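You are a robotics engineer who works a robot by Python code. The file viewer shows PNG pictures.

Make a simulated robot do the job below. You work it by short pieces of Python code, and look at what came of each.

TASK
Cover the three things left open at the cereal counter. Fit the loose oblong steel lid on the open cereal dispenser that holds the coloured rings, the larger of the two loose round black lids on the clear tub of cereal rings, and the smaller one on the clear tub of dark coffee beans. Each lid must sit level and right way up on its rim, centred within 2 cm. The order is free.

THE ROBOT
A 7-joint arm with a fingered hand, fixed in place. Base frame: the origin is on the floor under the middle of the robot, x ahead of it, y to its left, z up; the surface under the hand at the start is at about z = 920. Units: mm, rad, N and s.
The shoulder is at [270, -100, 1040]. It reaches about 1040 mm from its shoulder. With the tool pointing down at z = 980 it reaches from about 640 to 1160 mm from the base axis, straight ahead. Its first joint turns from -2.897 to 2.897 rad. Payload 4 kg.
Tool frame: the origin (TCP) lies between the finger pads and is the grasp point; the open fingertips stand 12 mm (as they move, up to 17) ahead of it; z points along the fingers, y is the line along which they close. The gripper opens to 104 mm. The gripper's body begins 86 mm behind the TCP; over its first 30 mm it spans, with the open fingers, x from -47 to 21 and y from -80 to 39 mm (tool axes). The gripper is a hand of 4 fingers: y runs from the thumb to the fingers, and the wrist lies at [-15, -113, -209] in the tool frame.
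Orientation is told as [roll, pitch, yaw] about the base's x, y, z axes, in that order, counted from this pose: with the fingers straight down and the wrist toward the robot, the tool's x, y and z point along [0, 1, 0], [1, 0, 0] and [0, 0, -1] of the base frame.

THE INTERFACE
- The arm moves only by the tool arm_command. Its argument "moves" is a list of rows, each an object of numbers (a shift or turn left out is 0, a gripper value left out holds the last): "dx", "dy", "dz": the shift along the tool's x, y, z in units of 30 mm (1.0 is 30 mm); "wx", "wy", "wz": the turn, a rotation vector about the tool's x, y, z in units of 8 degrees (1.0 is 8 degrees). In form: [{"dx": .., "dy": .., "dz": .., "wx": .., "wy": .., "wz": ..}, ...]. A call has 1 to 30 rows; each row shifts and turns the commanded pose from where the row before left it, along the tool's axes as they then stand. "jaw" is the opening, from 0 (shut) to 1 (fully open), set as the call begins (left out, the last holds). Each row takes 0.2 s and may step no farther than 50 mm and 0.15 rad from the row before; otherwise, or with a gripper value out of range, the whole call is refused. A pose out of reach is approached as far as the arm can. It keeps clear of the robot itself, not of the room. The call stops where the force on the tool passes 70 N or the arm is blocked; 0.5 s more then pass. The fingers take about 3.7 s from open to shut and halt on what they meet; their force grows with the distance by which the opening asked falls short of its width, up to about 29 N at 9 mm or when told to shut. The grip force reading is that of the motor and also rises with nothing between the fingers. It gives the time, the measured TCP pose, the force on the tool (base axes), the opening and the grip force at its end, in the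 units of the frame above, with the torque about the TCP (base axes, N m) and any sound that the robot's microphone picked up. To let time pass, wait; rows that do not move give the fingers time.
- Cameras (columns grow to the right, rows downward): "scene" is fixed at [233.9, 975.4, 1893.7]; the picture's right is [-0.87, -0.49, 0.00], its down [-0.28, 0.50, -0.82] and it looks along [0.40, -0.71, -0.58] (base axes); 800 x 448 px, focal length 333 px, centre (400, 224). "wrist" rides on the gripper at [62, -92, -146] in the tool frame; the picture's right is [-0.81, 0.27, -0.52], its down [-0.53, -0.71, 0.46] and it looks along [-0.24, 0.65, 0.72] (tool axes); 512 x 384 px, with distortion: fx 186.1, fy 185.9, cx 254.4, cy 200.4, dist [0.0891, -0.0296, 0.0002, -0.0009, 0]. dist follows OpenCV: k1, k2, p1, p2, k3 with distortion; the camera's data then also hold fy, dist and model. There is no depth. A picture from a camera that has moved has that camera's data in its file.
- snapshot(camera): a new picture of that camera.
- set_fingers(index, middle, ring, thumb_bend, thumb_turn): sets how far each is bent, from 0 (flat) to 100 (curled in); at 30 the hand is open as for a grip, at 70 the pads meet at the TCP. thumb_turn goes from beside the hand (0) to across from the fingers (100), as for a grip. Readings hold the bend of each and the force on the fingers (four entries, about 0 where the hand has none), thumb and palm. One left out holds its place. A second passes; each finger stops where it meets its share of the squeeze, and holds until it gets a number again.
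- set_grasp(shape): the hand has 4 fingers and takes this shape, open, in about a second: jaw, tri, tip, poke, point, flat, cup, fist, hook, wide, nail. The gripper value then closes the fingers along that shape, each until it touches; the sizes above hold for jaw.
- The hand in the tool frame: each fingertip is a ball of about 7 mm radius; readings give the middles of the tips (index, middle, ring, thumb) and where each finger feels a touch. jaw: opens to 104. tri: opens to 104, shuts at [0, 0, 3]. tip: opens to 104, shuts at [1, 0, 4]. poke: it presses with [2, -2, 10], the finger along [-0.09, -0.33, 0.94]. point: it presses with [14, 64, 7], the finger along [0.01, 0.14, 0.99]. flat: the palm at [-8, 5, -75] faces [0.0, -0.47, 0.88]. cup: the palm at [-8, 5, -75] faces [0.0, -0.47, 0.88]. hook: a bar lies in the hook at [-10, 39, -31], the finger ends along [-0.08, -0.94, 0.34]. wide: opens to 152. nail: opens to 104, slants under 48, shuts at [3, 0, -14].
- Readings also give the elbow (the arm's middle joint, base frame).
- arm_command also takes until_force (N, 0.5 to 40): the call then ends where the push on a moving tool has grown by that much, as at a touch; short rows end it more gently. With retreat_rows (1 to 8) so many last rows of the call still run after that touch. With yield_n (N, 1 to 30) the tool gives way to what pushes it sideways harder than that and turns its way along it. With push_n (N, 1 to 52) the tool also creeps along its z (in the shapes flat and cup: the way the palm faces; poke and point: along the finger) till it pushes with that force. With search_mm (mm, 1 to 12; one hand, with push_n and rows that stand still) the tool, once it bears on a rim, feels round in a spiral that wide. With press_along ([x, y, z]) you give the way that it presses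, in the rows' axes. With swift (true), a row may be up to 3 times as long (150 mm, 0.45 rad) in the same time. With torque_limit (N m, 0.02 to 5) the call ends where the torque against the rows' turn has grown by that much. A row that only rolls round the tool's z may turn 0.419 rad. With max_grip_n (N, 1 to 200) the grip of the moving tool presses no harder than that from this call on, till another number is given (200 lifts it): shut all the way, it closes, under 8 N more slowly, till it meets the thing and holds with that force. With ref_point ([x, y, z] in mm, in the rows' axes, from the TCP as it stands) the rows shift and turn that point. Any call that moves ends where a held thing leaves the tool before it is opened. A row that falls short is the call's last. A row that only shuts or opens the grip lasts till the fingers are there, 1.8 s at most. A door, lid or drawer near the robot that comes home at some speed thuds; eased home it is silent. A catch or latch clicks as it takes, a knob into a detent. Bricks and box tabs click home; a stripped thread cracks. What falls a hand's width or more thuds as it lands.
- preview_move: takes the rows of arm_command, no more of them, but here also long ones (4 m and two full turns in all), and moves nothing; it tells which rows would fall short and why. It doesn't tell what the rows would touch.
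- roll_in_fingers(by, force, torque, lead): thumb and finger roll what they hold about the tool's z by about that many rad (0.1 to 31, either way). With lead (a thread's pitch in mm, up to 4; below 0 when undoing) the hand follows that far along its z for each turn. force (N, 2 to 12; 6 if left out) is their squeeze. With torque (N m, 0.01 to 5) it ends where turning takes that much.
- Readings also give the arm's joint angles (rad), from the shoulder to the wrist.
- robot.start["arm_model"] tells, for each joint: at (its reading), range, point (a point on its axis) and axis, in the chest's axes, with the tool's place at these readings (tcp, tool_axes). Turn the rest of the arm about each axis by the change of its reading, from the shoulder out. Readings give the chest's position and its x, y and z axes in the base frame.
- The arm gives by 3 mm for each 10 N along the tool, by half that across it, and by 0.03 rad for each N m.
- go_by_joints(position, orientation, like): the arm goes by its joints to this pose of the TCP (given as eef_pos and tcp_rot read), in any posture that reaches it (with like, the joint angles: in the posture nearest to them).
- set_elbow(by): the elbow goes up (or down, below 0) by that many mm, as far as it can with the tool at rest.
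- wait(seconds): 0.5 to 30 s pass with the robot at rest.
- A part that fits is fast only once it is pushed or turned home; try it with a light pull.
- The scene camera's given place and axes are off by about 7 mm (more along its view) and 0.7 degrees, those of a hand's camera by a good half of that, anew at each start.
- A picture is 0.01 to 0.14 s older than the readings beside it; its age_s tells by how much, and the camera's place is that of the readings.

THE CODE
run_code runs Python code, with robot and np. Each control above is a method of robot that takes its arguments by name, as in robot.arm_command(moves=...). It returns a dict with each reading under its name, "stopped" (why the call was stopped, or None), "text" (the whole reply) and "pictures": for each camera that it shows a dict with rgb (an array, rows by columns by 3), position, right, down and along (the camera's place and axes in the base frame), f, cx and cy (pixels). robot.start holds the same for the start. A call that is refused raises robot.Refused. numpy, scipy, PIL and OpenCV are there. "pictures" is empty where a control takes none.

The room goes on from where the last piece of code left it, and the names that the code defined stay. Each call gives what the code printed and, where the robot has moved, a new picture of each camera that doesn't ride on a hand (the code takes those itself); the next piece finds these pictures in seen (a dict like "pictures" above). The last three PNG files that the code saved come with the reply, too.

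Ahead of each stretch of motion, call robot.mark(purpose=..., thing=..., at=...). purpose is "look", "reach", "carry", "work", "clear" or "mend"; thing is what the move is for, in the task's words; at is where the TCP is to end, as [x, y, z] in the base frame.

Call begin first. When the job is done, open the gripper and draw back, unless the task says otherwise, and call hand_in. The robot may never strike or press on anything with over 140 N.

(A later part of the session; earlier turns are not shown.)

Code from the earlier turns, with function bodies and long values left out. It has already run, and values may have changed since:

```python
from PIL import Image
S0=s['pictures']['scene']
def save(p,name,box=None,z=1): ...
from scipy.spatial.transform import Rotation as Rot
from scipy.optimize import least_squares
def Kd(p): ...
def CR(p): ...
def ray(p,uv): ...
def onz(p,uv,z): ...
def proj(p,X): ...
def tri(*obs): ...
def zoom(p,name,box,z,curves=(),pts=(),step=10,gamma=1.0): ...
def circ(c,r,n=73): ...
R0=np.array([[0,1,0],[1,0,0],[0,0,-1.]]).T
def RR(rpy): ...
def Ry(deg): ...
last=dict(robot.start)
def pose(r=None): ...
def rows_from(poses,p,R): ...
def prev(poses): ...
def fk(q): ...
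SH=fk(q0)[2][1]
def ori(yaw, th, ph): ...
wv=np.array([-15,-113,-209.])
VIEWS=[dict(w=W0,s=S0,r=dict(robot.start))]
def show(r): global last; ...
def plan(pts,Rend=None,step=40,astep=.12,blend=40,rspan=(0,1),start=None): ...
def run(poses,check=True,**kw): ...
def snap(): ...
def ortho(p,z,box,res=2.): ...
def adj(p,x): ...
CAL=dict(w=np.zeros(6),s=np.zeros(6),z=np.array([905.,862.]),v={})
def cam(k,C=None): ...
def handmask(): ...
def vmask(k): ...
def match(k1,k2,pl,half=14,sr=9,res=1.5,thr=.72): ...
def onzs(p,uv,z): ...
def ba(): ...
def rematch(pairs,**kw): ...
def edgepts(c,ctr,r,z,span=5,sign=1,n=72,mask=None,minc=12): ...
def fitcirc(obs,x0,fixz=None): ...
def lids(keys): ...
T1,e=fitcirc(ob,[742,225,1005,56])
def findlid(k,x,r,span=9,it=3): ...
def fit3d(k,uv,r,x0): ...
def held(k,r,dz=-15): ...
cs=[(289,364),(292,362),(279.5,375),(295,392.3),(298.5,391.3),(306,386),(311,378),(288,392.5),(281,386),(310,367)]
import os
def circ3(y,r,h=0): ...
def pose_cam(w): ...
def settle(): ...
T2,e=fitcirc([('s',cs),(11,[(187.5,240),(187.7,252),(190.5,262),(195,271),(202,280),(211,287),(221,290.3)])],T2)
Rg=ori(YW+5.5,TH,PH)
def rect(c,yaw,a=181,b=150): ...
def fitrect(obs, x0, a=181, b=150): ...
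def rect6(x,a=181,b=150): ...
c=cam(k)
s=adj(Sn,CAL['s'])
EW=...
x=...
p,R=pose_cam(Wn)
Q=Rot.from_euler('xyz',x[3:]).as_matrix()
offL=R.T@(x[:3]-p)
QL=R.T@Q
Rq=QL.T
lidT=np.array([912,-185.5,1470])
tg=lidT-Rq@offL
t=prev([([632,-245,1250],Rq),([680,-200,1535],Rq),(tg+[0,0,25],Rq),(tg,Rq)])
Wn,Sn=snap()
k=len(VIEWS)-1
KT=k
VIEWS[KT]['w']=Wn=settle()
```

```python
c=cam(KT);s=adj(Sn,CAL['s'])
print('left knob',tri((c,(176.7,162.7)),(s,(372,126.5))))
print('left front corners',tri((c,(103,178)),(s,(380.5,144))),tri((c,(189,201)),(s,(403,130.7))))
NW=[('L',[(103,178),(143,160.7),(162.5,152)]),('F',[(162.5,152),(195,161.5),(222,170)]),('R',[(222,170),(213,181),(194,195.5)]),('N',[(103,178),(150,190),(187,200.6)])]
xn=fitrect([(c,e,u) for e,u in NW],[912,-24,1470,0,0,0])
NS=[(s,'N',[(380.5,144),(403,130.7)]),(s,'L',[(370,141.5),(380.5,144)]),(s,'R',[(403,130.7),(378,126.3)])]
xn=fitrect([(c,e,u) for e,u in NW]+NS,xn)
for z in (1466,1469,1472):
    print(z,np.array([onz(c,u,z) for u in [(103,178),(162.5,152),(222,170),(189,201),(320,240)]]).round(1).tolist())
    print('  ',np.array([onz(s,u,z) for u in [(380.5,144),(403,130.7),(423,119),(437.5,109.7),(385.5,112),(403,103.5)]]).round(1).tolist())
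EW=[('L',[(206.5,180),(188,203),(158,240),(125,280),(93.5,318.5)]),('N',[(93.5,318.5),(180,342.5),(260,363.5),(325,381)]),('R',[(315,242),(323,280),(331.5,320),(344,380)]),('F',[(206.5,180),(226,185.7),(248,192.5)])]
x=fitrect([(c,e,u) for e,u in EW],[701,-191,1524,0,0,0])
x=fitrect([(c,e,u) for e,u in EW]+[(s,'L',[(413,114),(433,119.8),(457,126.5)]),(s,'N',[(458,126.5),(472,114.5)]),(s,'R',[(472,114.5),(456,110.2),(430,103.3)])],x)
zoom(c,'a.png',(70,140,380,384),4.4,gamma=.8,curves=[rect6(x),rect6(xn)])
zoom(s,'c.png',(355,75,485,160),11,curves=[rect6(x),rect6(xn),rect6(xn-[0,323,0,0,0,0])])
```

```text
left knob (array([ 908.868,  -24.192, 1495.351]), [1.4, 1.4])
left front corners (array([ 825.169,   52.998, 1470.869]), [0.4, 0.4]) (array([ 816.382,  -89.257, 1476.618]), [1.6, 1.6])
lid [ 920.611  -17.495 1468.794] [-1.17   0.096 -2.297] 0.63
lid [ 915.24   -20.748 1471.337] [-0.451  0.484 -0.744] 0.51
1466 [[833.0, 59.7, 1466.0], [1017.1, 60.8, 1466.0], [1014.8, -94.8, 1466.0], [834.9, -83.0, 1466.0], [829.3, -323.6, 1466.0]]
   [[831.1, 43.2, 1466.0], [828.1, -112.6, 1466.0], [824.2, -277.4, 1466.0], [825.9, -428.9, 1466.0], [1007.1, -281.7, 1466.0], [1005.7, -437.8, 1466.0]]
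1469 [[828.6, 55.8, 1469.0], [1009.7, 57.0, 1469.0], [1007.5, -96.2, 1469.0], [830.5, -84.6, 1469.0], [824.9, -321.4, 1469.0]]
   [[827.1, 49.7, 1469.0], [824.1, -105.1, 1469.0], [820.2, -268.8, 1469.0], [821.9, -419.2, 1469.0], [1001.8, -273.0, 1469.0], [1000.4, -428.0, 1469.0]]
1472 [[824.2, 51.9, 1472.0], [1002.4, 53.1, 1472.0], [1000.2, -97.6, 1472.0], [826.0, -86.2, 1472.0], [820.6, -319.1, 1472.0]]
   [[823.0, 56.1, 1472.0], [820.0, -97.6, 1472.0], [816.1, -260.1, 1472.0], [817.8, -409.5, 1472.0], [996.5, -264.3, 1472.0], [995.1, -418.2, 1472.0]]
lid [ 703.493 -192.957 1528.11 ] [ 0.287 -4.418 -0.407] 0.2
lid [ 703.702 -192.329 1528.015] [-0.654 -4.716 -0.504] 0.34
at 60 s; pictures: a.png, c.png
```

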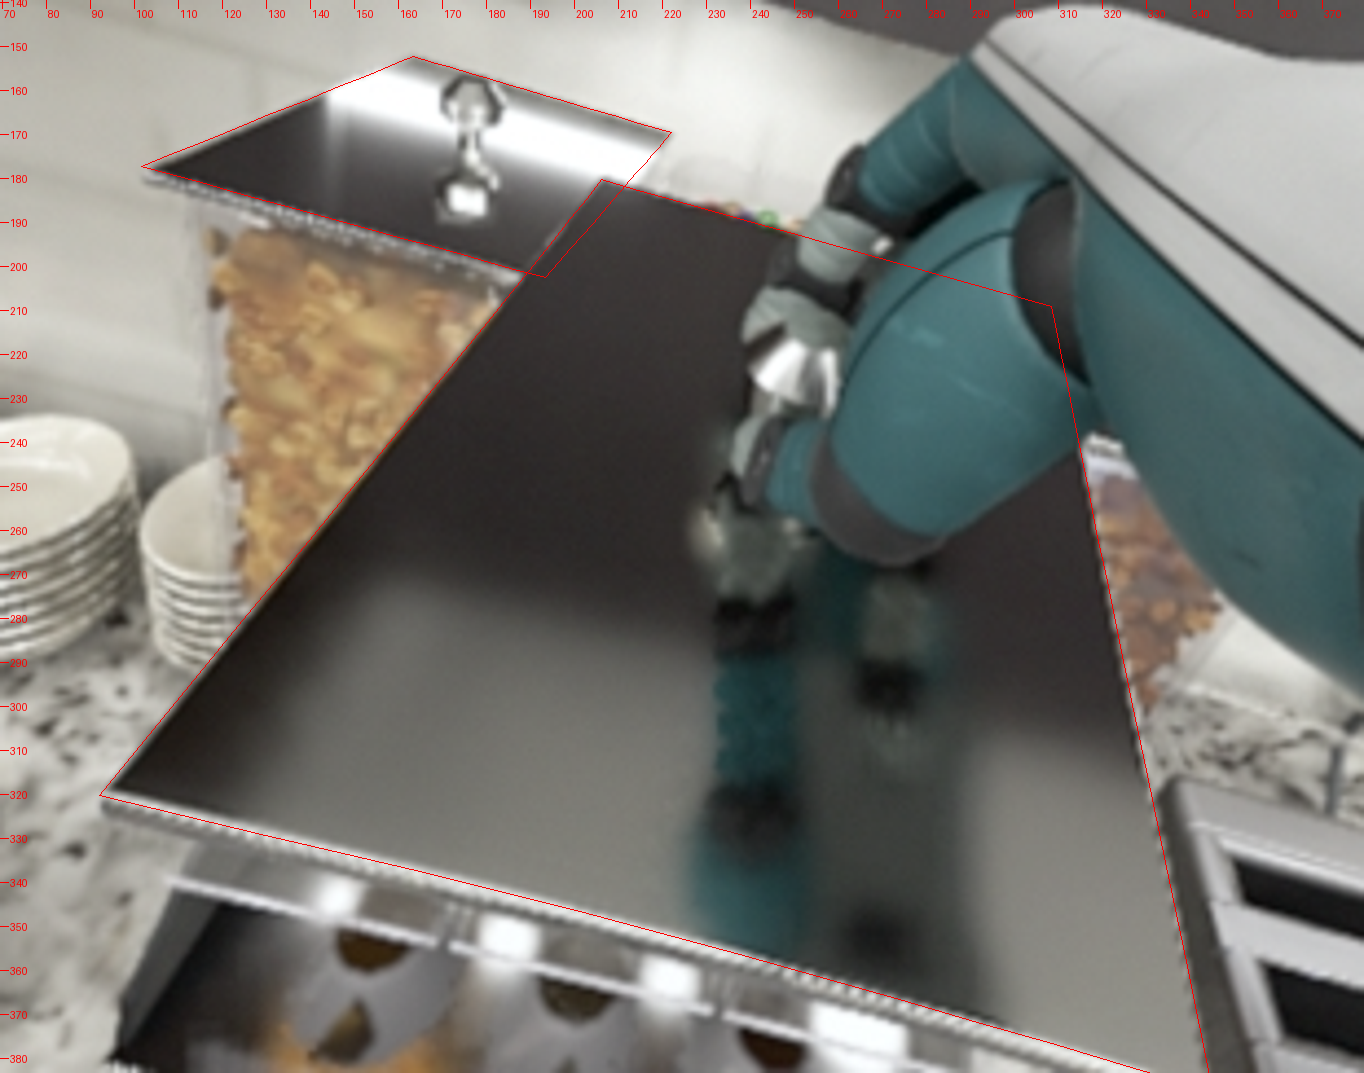

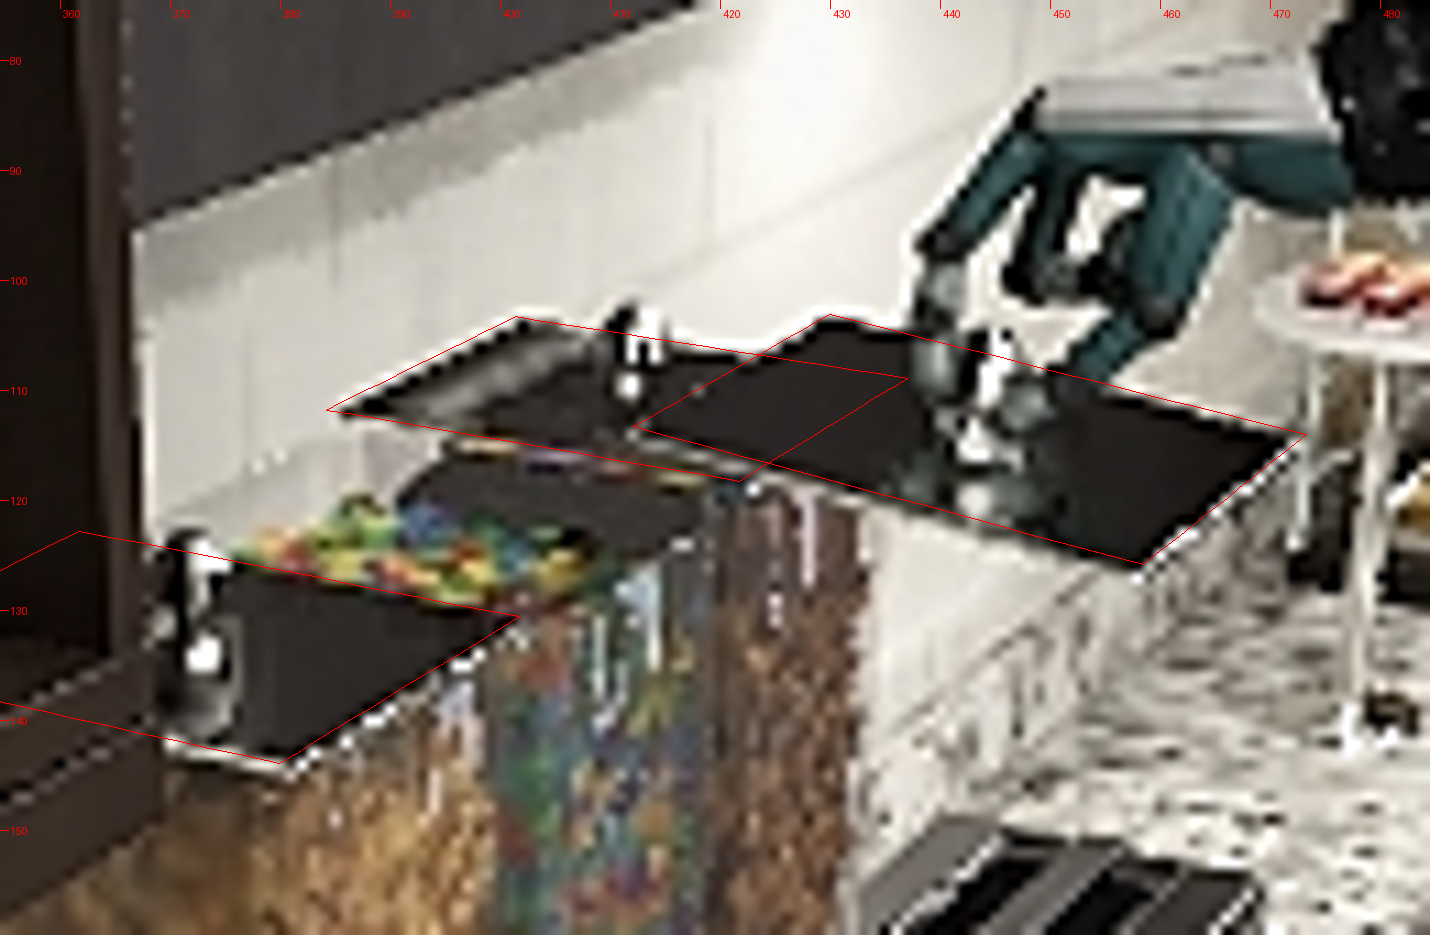

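```python
x[3]=0; x[4]=np.radians(-4.5)
p,R=pose_cam(Wn); Q=Rot.from_euler('xyz',x[3:]).as_matrix(); offL=R.T@(x[:3]-p); QL=R.T@Q
Rq=QL.T; lidT=np.array([912,-184,1472.]); tg=lidT-Rq@offL
print(offL,tg,np.degrees(Rot.from_matrix(Rq@R0.T).as_euler('xyz')),np.linalg.norm(tg+[0,0,22]+Rq@wv-SH))
robot.mark(purpose='carry',thing='oblong steel lid',at=[float(v) for v in tg+[0,0,22]])
r=run(plan([[850,-186,1522],tg+[0,0,22]],Rq,step=32,blend=60,rspan=(0,.7)))
Wn,Sn=snap(); k=len(VIEWS)-1
p,R=pose_cam(Wn); xp=np.r_[p+R@offL,Rot.from_matrix(R@QL).as_euler('xyz')]
zoom(cam(k),'a.png',(0,100,400,384),3.6,gamma=.8)
zoom(cam(k),'b.png',(0,100,400,384),3.6,gamma=.8,curves=[rect6(xp),rect([912.5,-22.5,1472],0),rect([912,-345.5,1472],0)])
zoom(adj(Sn,CAL['s']),'c.png',(355,75,465,160),12)
```

```text
[-5.501 -2.127 11.552] [ 910.401 -183.066 1484.838] [ 21.91  -16.881  -4.923] 790.4424908014017
{'stopped': None, 't': 61.9, 'eef_pos': [909.6, -184.1, 1504.7], 'tcp_rot': [0.379, -0.298, -0.087], 'contact_force': [-0.2, 0.0, -0.6], 'wrist_torque': [-0.02, -0.02, -0.01], 'finger_gap': 18.1, 'finger_force': 20.2, 'finger forces': [11.1, 9.9, 0.1, 0.1, 52.8, 0.1], 'fingertips': [[9.1, 14.4, 4.3], [-9.0, 10.7, 2.7], [-24.7, -4.4, -65.9], [0.3, -12.9, 0.6]], 'joint angles': [-2.379, -0.51, -1.981, 0.618, -0.319, 1.236, 0.171], 'elbow': [454.1, -225.5, 1401.2]}
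['bend: [64.0, 68.0, 100.0, 62.0, 100.0]', 'touch: [[7.5, 13.1, -0.6], [-7.5, 11.9, -1.6], -, [-1.5, -12.4, 0.7]]', "joints allow a turn about the tool's z of: [0.524, -0.524]"]
at 62 s; pictures: scene, a.png, b.png, c.png
```

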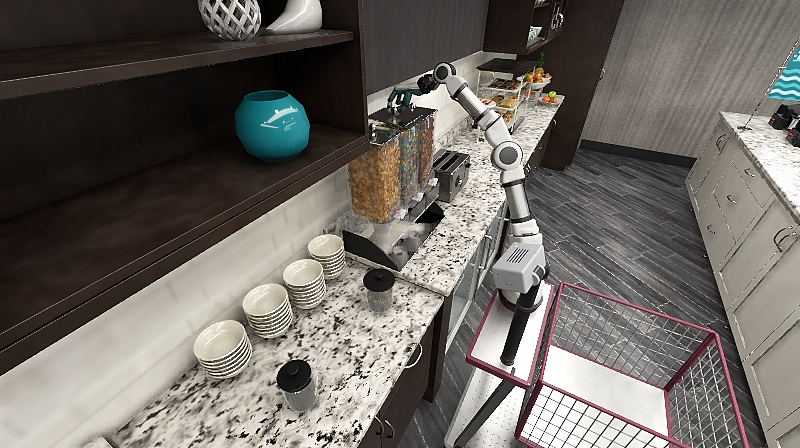

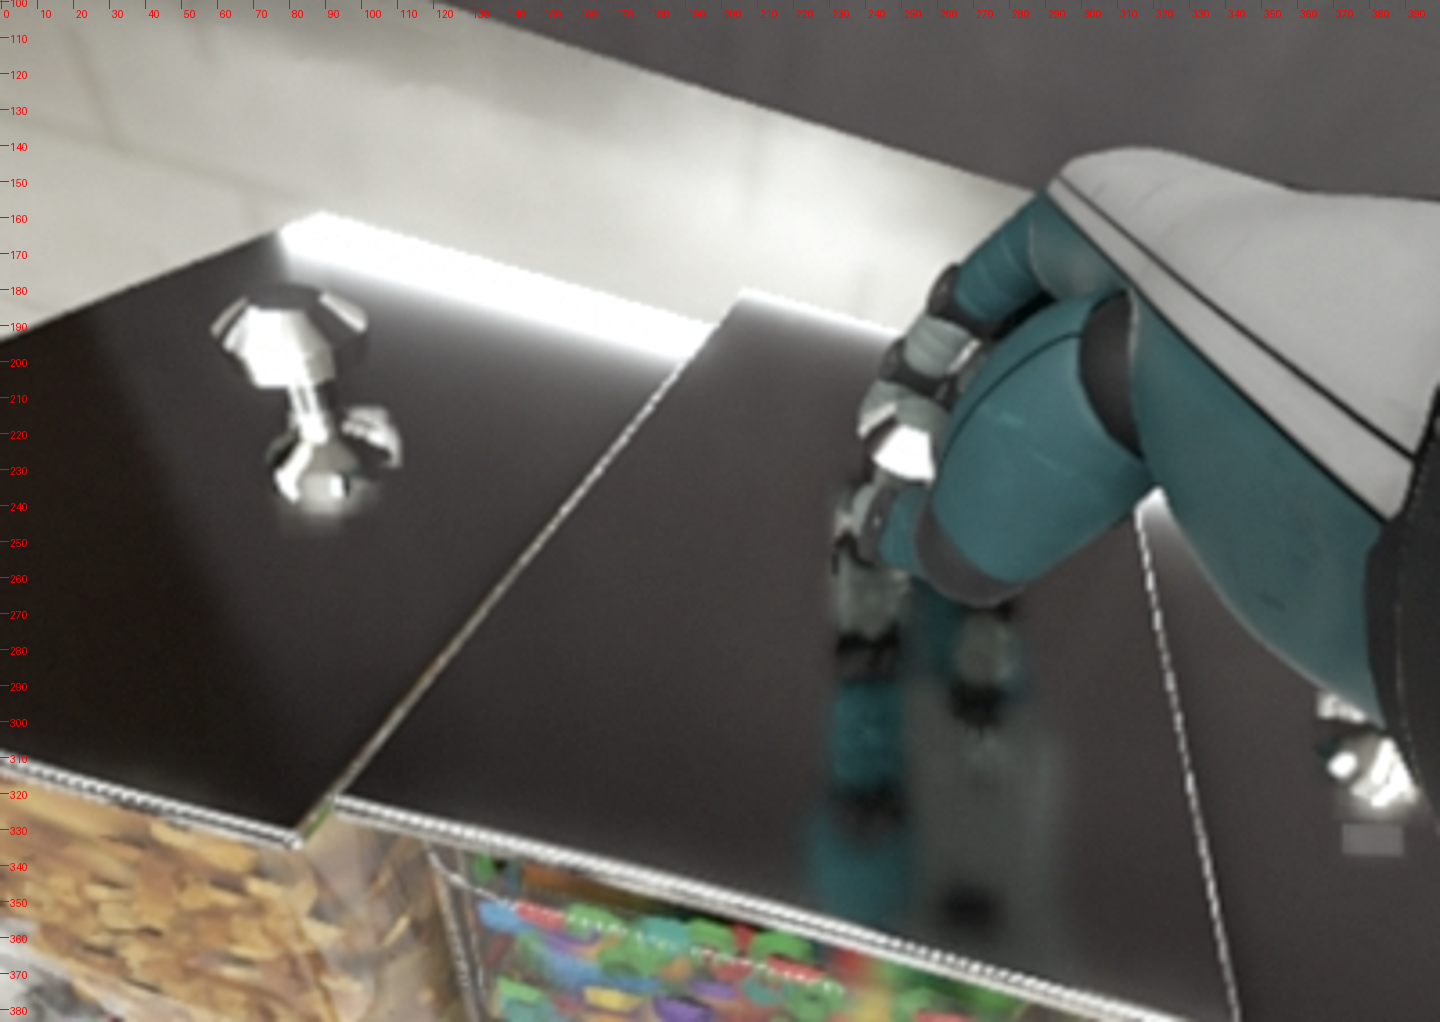

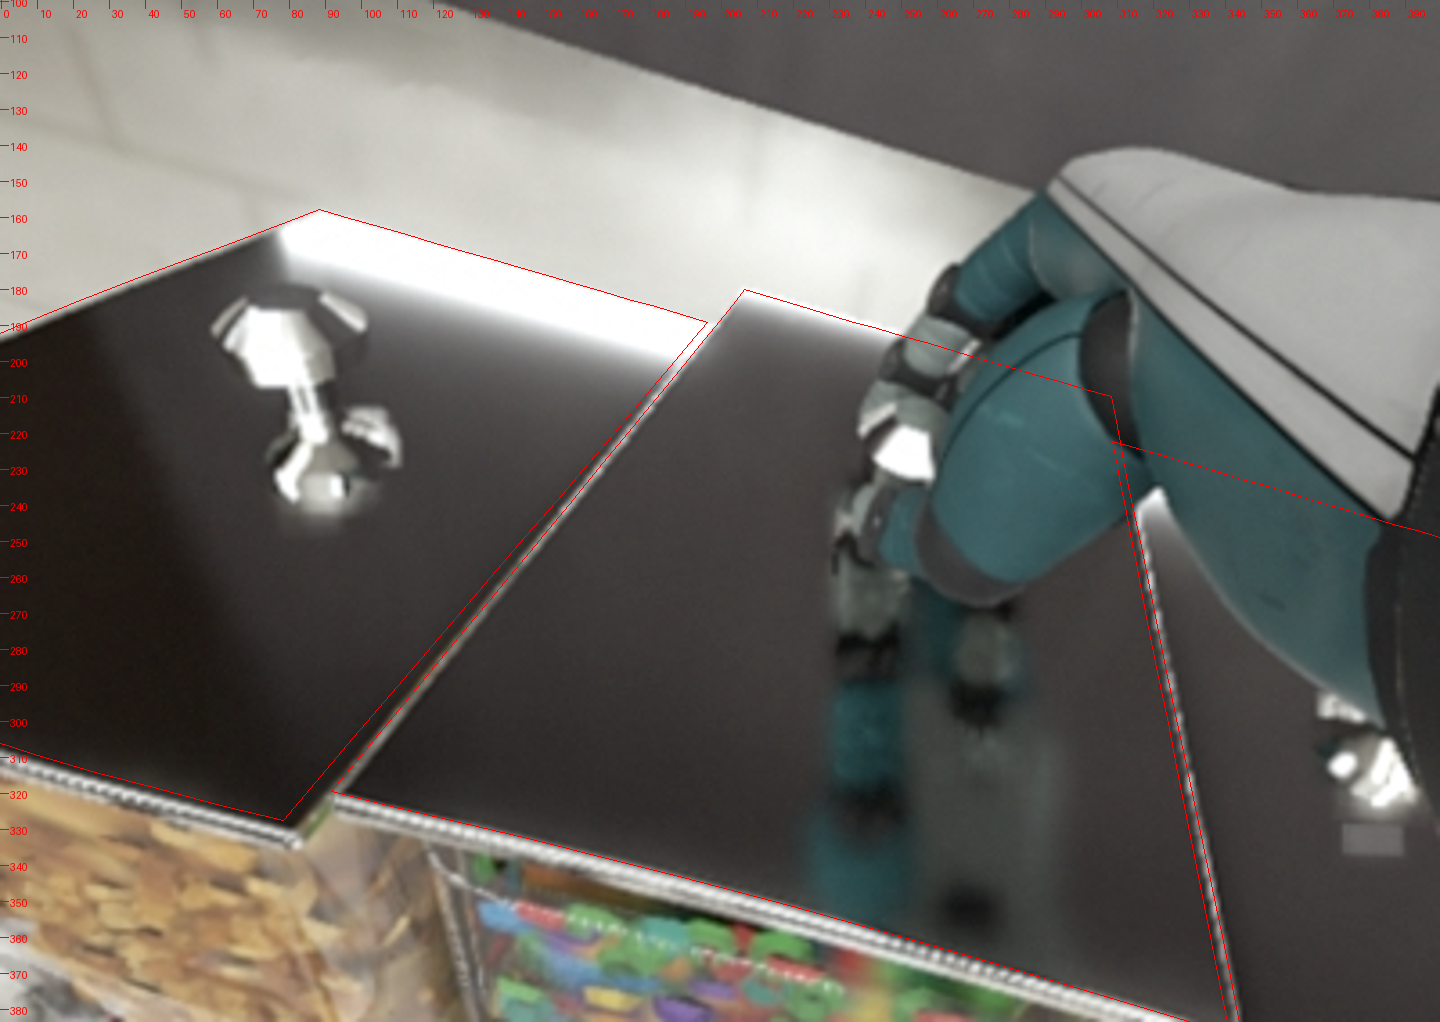

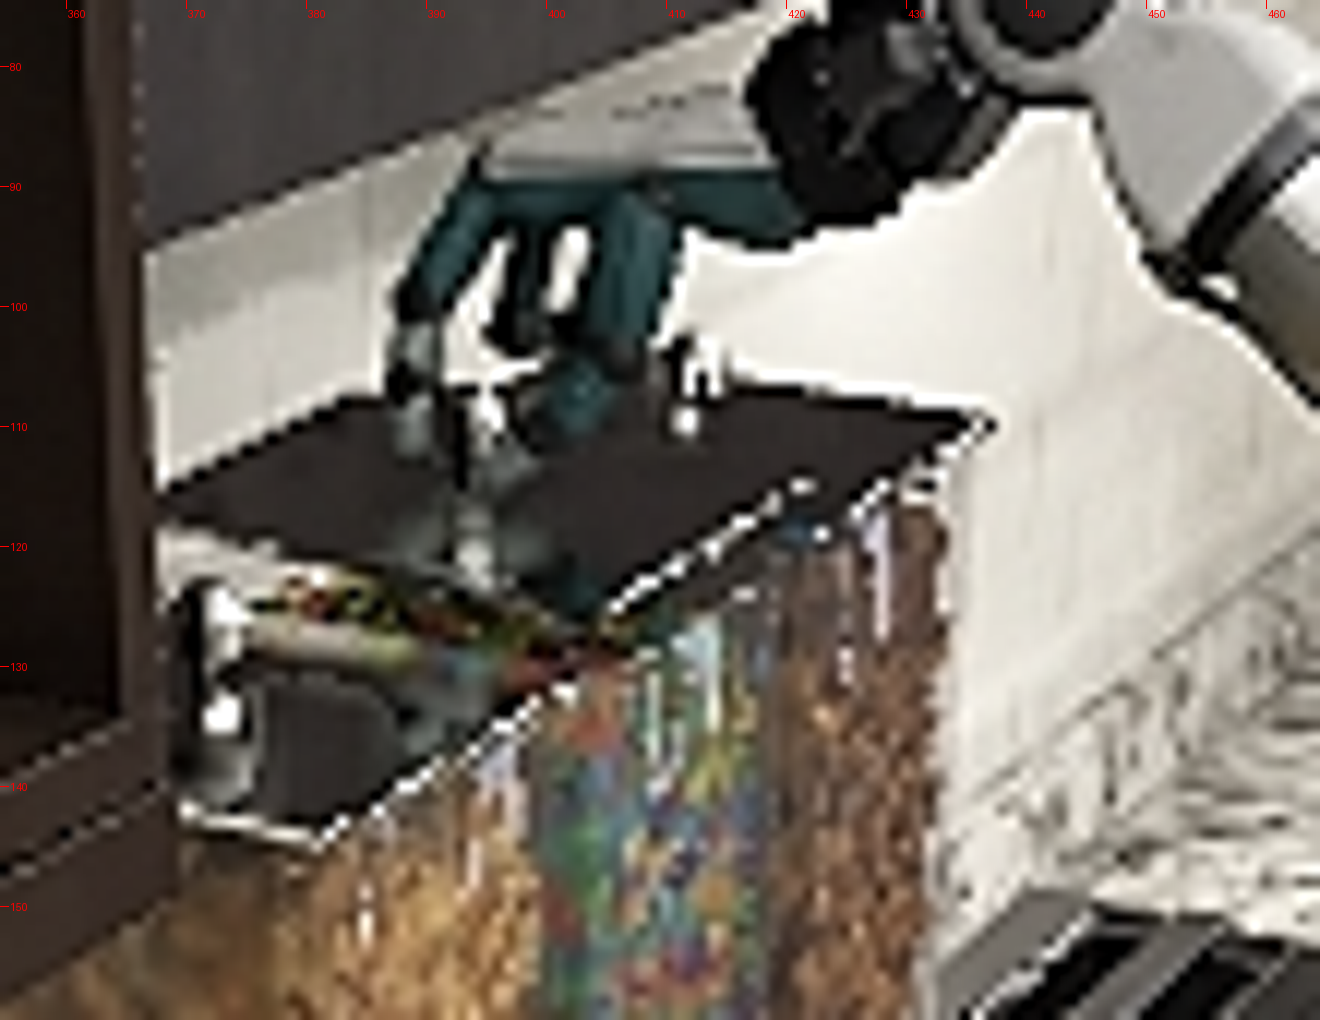

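```python
c=cam(k);s=adj(Sn,CAL['s'])
NW2=[('L',[(1,193.3),(40,177.5),(76,163.3)]),('F',[(89,158),(140,172.5),(196,189.5)]),('R',[(82.5,330.5),(130,272),(165,230)]),('N',[(1,308),(40,319),(82.5,330.5)])]
xn2=fitrect([(c,e,u) for e,u in NW2],[912,-24,1470,0,0,0])
xn3=fitrect([(c,e,u) for e,u in NW2]+[(cam(KT),e,u) for e,u in NW if e!='R']+NS,xn2)
EW=[('L',[(206,180),(188,202.5),(158,240),(125,280),(93,319.5)]),('N',[(93,319.5),(180,343),(260,364),(325,381.5)]),('R',[(315,242),(323,280),(331.3,320),(343.3,380)]),('F',[(206,180),(226,185.5),(248,192)])]
x=fitrect([(c,e,u) for e,u in EW],xp)
p,R=pose_cam(Wn);print(p,last['eef_pos'])
goal=(xn2[:3]+xn3[:3])/2+[0,-161.5,0]; d=goal-x[:3]; print(goal,d)
assert np.linalg.norm(d[:2])<6
p,R=pose()
robot.mark(purpose='carry',thing='oblong steel lid',at=[float(v) for v in p+d])
dz=[4,8,11.5,14.5,16.5,18.5,20,21.5,23,24.5,26,27.5,29]
ps=[(p+np.r_[d[:2]*min(1,(i+1)/3),-z],R) for i,z in enumerate(dz)]
r=run(ps,until_force=4)
Wn,Sn=snap(); k=len(VIEWS)-1
zoom(cam(k),'a.png',(0,100,400,384),3.6,gamma=.8,curves=[rect(goal,0)])
zoom(adj(Sn,CAL['s']),'c.png',(355,75,465,160),12)
```

```text
lid [ 912.31   -24.794 1471.183] [ 0.452 -0.432  0.021] 0.11
lid [ 911.926  -25.35  1472.188] [0.515 0.141 0.027] 0.36
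lid [ 910.831 -185.705 1492.516] [-0.612 -0.575 -0.048] 0.21
[ 909.475 -184.655 1505.124] [909.6, -184.1, 1504.7]
[ 912.118 -186.572 1471.685] [  1.287  -0.868 -20.831]
{'stopped': "stopped in row 11: the force on the tool changed by as much as was asked; the commanded pose now lies on the row's line, as far along as the tool got", 't': 64.6, 'eef_pos': [909.9, -185.6, 1484.0], 'tcp_rot': [0.379, -0.291, -0.086], 'contact_force': [1.3, -0.2, 0.3], 'wrist_torque': [-0.04, 0.14, 0.01], 'finger_gap': 19.5, 'finger_force': 19.7, 'finger forces': [15.2, 12.9, 0.1, 0.1, 64.2, 0.0], 'fingertips': [[6.8, 15.3, 3.0], [-9.0, 10.7, 2.7], [-24.7, -4.4, -65.9], [-0.6, -11.9, 1.1]], 'joint angles': [-2.285, -0.49, -1.943, 0.749, -0.283, 1.159, 0.169], 'elbow': [436.9, -235.7, 1405.7]}
['bend: [64.0, 68.0, 100.0, 62.0, 100.0]', 'touch: [[5.6, 11.6, 1.5], [-6.9, 12.3, -0.3], -, [-1.5, -11.9, 2.3]]', "joints allow a turn about the tool's z of: [0.698, -0.698]", "stopped in row 11: the force on the tool changed by as much as was asked; the commanded pose now lies on the row's line, as far along as the tool got"]
at 65 s; pictures: scene, a.png, c.png
```

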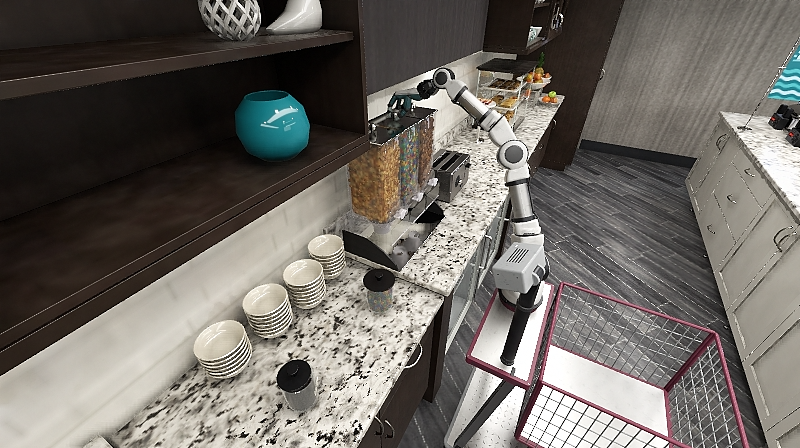

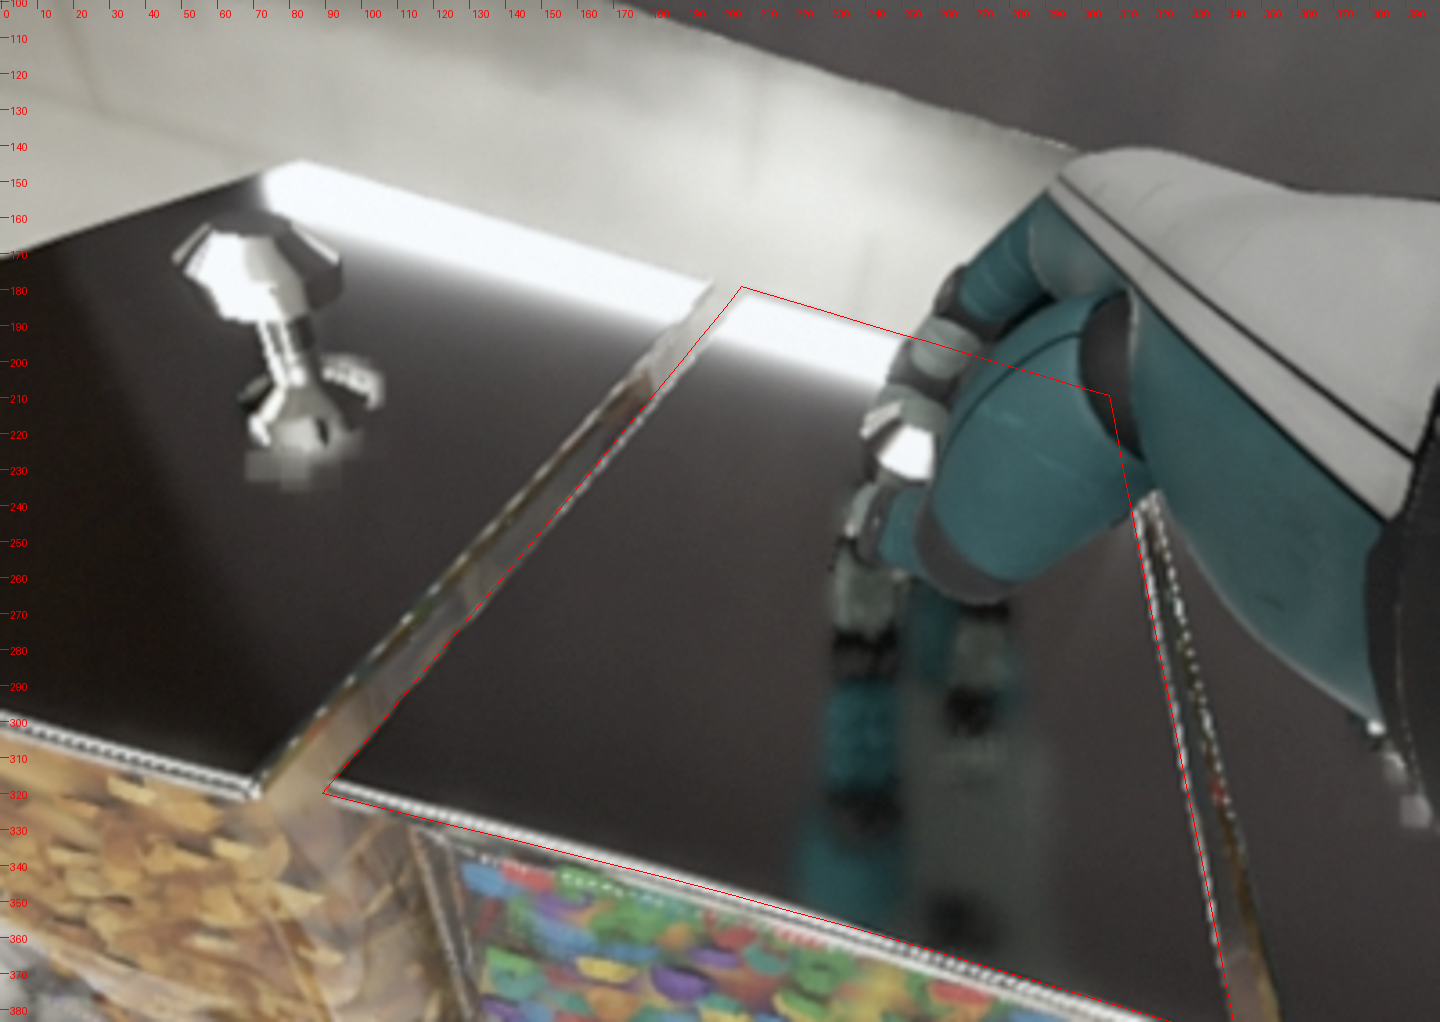

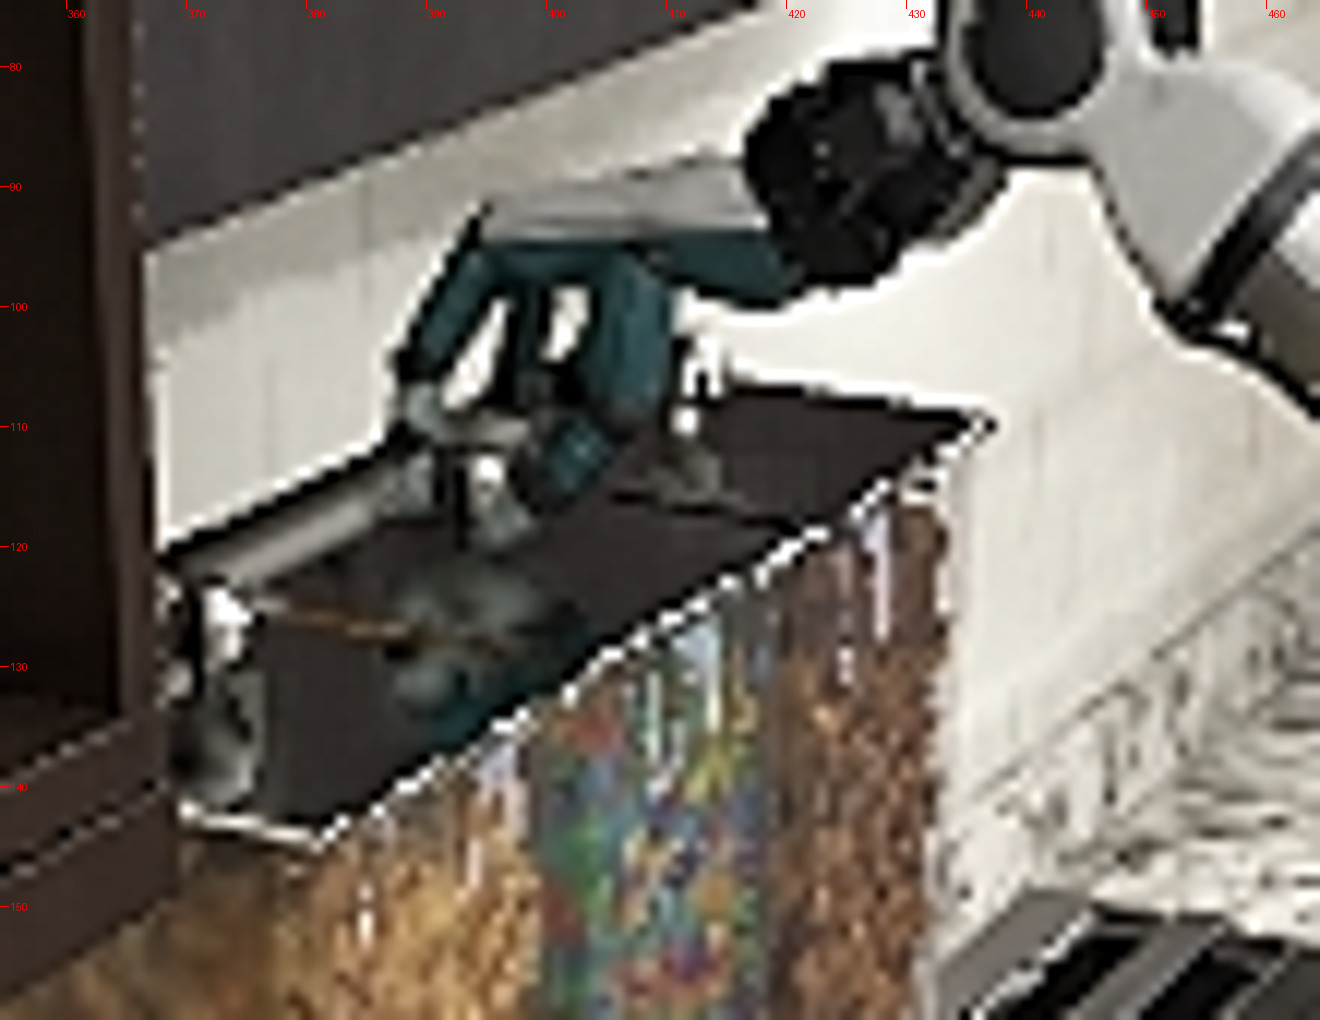

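```python
KP=k; p,R=pose()
robot.mark(purpose='clear',thing='oblong steel lid',at=[float(v) for v in p+[0,0,9]])
r=run([(p+[0,0,z],R) for z in (.8,1.7,2.6)],jaw=0.29,check=False)
Wn,Sn=snap(); k=len(VIEWS)-1
zoom(cam(k),'a.png',(0,100,400,384),3.6,gamma=.8,curves=[rect(goal,0)])
```

```text
{'stopped': None, 't': 66.5, 'eef_pos': [911.0, -185.3, 1487.5], 'tcp_rot': [0.379, -0.296, -0.086], 'contact_force': [0.3, -1.1, 1.5], 'wrist_torque': [-0.03, 0.02, 0.03], 'finger_gap': 26.4, 'finger_force': 0.2, 'finger forces': [0.0, 0.0, 0.0, 0.0, 6.4, 0.0], 'fingertips': [[6.8, 19.5, 4.1], [-10.5, 16.8, 2.8], [-24.7, -4.4, -65.9], [0.8, -18.7, 1.6]], 'joint angles': [-2.295, -0.492, -1.946, 0.733, -0.288, 1.164, 0.169], 'elbow': [437.4, -236.0, 1407.1]}
['bend: [61.0, 63.0, 100.0, 59.0, 100.0]', 'touch: [-, -, -, [-3.1, -18.4, 6.6]]', "joints allow a turn about the tool's z of: [0.698, -0.698]"]
at 66 s; pictures: scene, a.png
```

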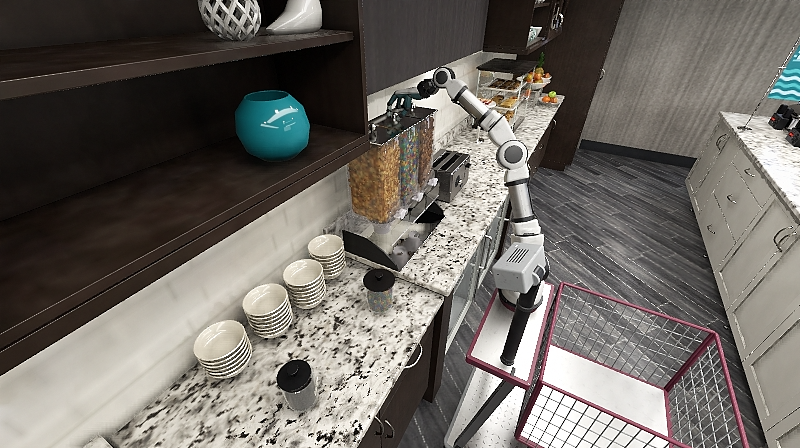

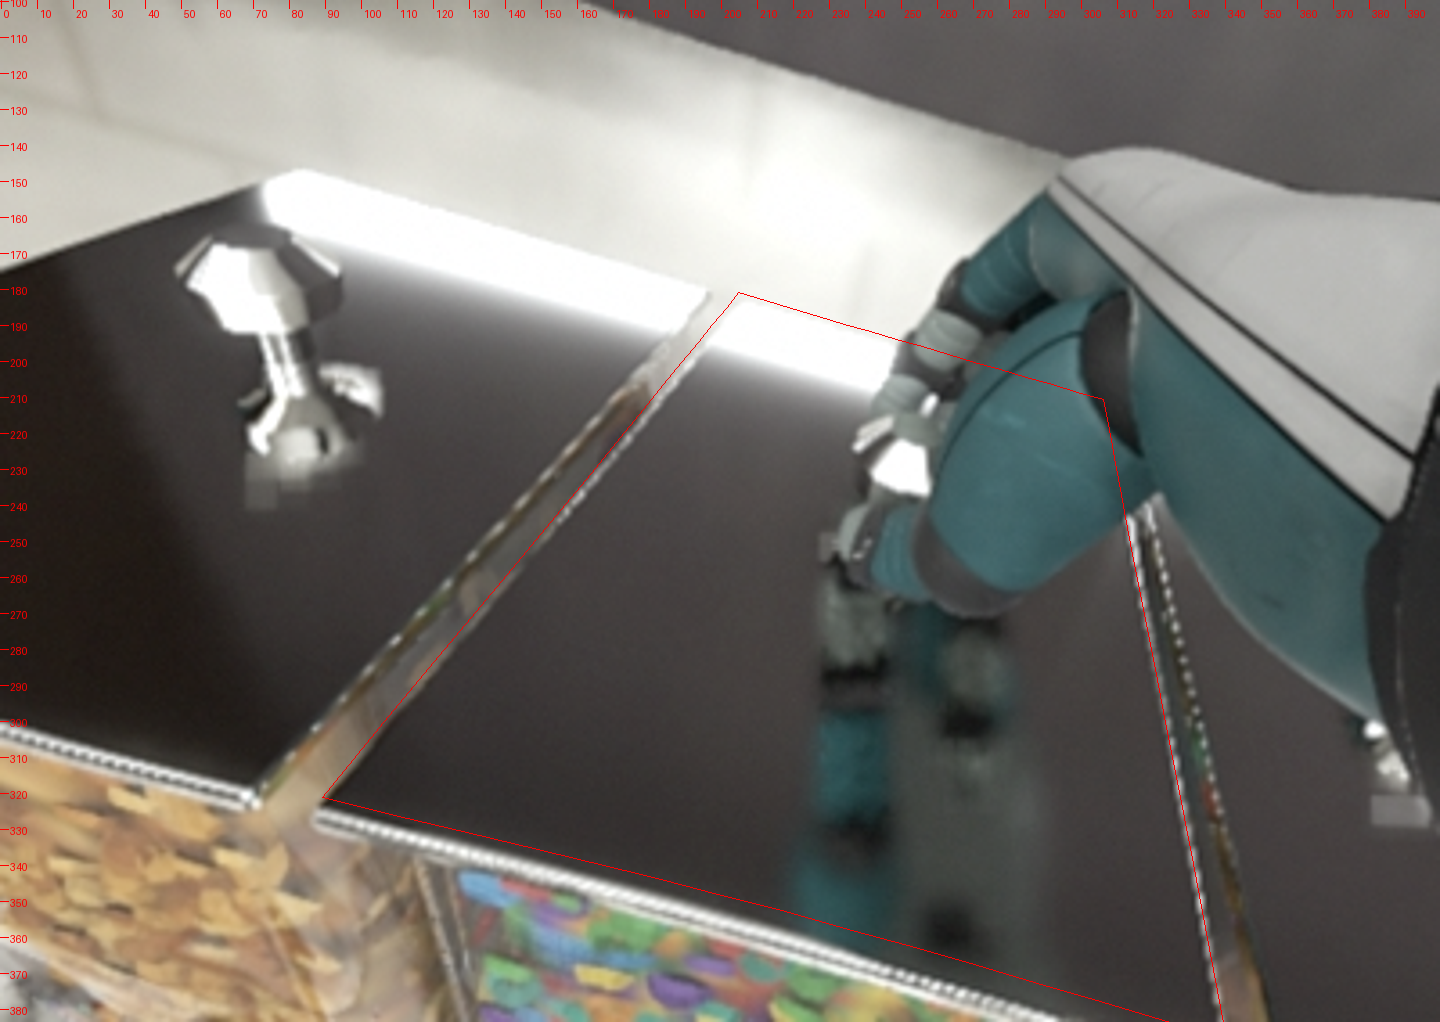

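```python
p,R=pose()
r=run([(p+[0,0,z],R) for z in (2.5,4.5,6.5,8.5,11)],jaw=0.54,check=False)
Wn,Sn=snap(); k=len(VIEWS)-1
zoom(cam(k),'a.png',(0,100,400,384),3.6,gamma=.8,curves=[rect(goal,0)])
```

```text
{'stopped': None, 't': 68.7, 'eef_pos': [910.8, -185.2, 1498.6], 'tcp_rot': [0.379, -0.296, -0.085], 'contact_force': [-0.2, -1.2, 0.7], 'wrist_torque': [0.0, 0.0, -0.01], 'finger_gap': 56.2, 'finger_force': 0.1, 'finger forces': [0.0, 0.0, 0.0, 0.0, 0.0, 0.0], 'fingertips': [[7.9, 35.2, 3.5], [-9.2, 35.2, 4.1], [-25.8, -6.6, -55.9], [-0.5, -37.2, 2.7]], 'joint angles': [-2.358, -0.51, -1.965, 0.649, -0.319, 1.216, 0.175], 'elbow': [450.7, -228.2, 1404.8]}
['bend: [49.0, 49.0, 95.0, 48.0, 100.0]', "joints allow a turn about the tool's z of: [0.524, -0.524]"]
at 69 s; pictures: scene, a.png
```

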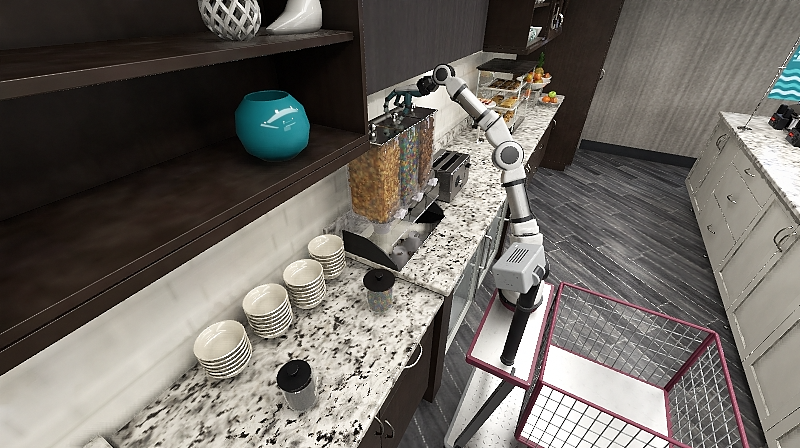

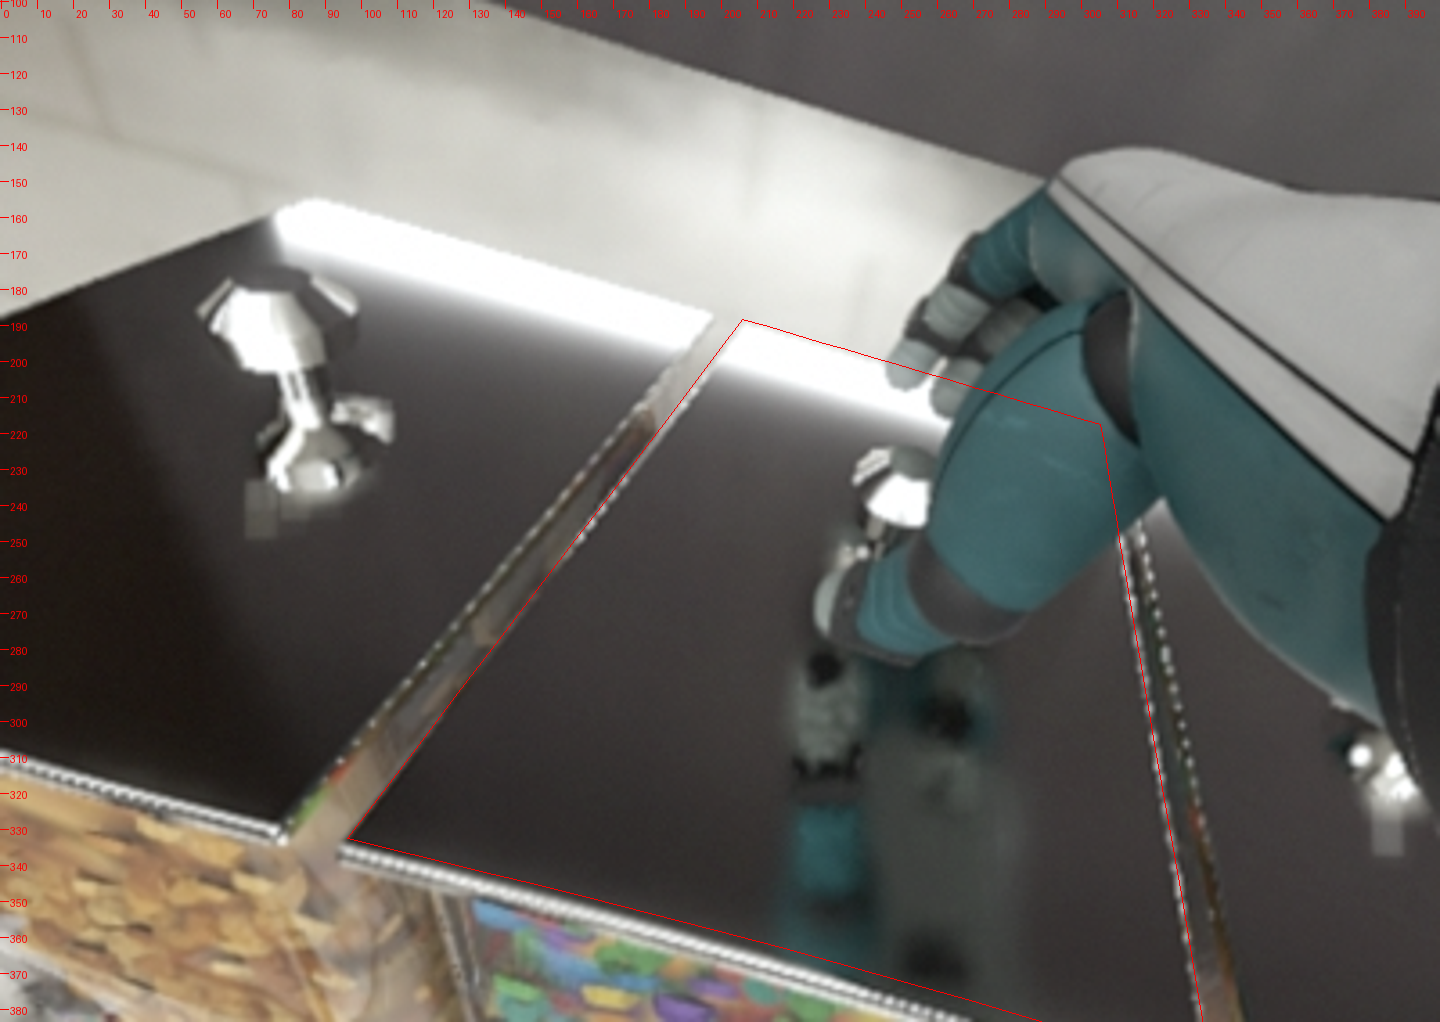

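```python
p,R=pose(); Re=Rot.from_euler('y',-6,degrees=True).as_matrix()@R
robot.mark(purpose='clear',thing='oblong steel lid',at=[690,-185,1565])
r=run(plan([[904,-185,1538],[690,-185,1565]],Re,step=36,blend=18,rspan=(0,.35)),jaw=1.0)
Wn,Sn=snap(); k=len(VIEWS)-1
zoom(cam(k),'a.png',(0,100,400,384),3.6,gamma=.8,curves=[rect(goal,0)])
s=adj(Sn,CAL['s'])
zoom(s,'t1.png',(355,85,445,160),8); zoom(s,'t2.png',(348,250,410,325),8,curves=[circ([T1[0],T1[1],876],50)]); zoom(s,'t3.png',(265,345,330,420),8,curves=[circ([T2[0],T2[1],876],44)])
Image.fromarray(np.hstack([np.array(Image.open(f't{i}.png')) for i in (1,2,3)])).save('b.png')
for i in (1,2,3): os.remove(f't{i}.png')
d=np.abs(np.asarray(Sn['rgb']).astype(int)-np.asarray(S0['rgb']).astype(int)).clip(0,85)*3
Image.fromarray(d.astype(np.uint8)).resize((1600,896)).save('c.png')
SREF=Sn
print('large lid',findlid('s',[745,216,1008],61,span=6),'small lid',findlid('s',[758,649,999],48,span=6))
SREF=S0
print('ring tub',fitcirc([('s',[(372.5,271.3),(383.5,290),(377,290.7),(372,290),(365,279),(392,281),(381,270)])],T1,1004)[0],'coffee tub',fitcirc([('s',cs)],T2,993)[0])
```

```text
{'stopped': None, 't': 71.0, 'eef_pos': [690.0, -183.5, 1567.6], 'tcp_rot': [0.391, -0.398, -0.092], 'contact_force': [0.1, -0.6, 0.2], 'wrist_torque': [-0.03, 0.01, -0.02], 'finger_gap': 98.2, 'finger_force': 0.0, 'finger forces': [0.0, 0.1, 0.1, 0.1, 0.0, 0.0], 'fingertips': [[8.4, 57.7, 2.8], [-9.3, 59.8, 3.9], [-25.8, -6.6, -55.9], [-0.4, -60.2, 1.3]], 'joint angles': [-0.925, -0.347, -0.874, 1.152, 0.037, 1.138, 0.073], 'elbow': [221.9, -212.7, 1449.1]}
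['bend: [30.0, 30.0, 95.0, 34.0, 97.0]', "joints allow a turn about the tool's z of: [1.396, -1.571]"]
large lid (array([ 747.458,  212.481, 1008.   ,   61.678]), np.float64(0.9483886111331212), 66) small lid (array([759.802, 649.784, 999.   ,  49.324]), np.float64(1.431372950702297), 67)
ring tub [ 748.558  212.911 1004.      54.398] coffee tub [756.475 648.765 993.     46.996]
at 71 s; pictures: scene, a.png, b.png, c.png
```

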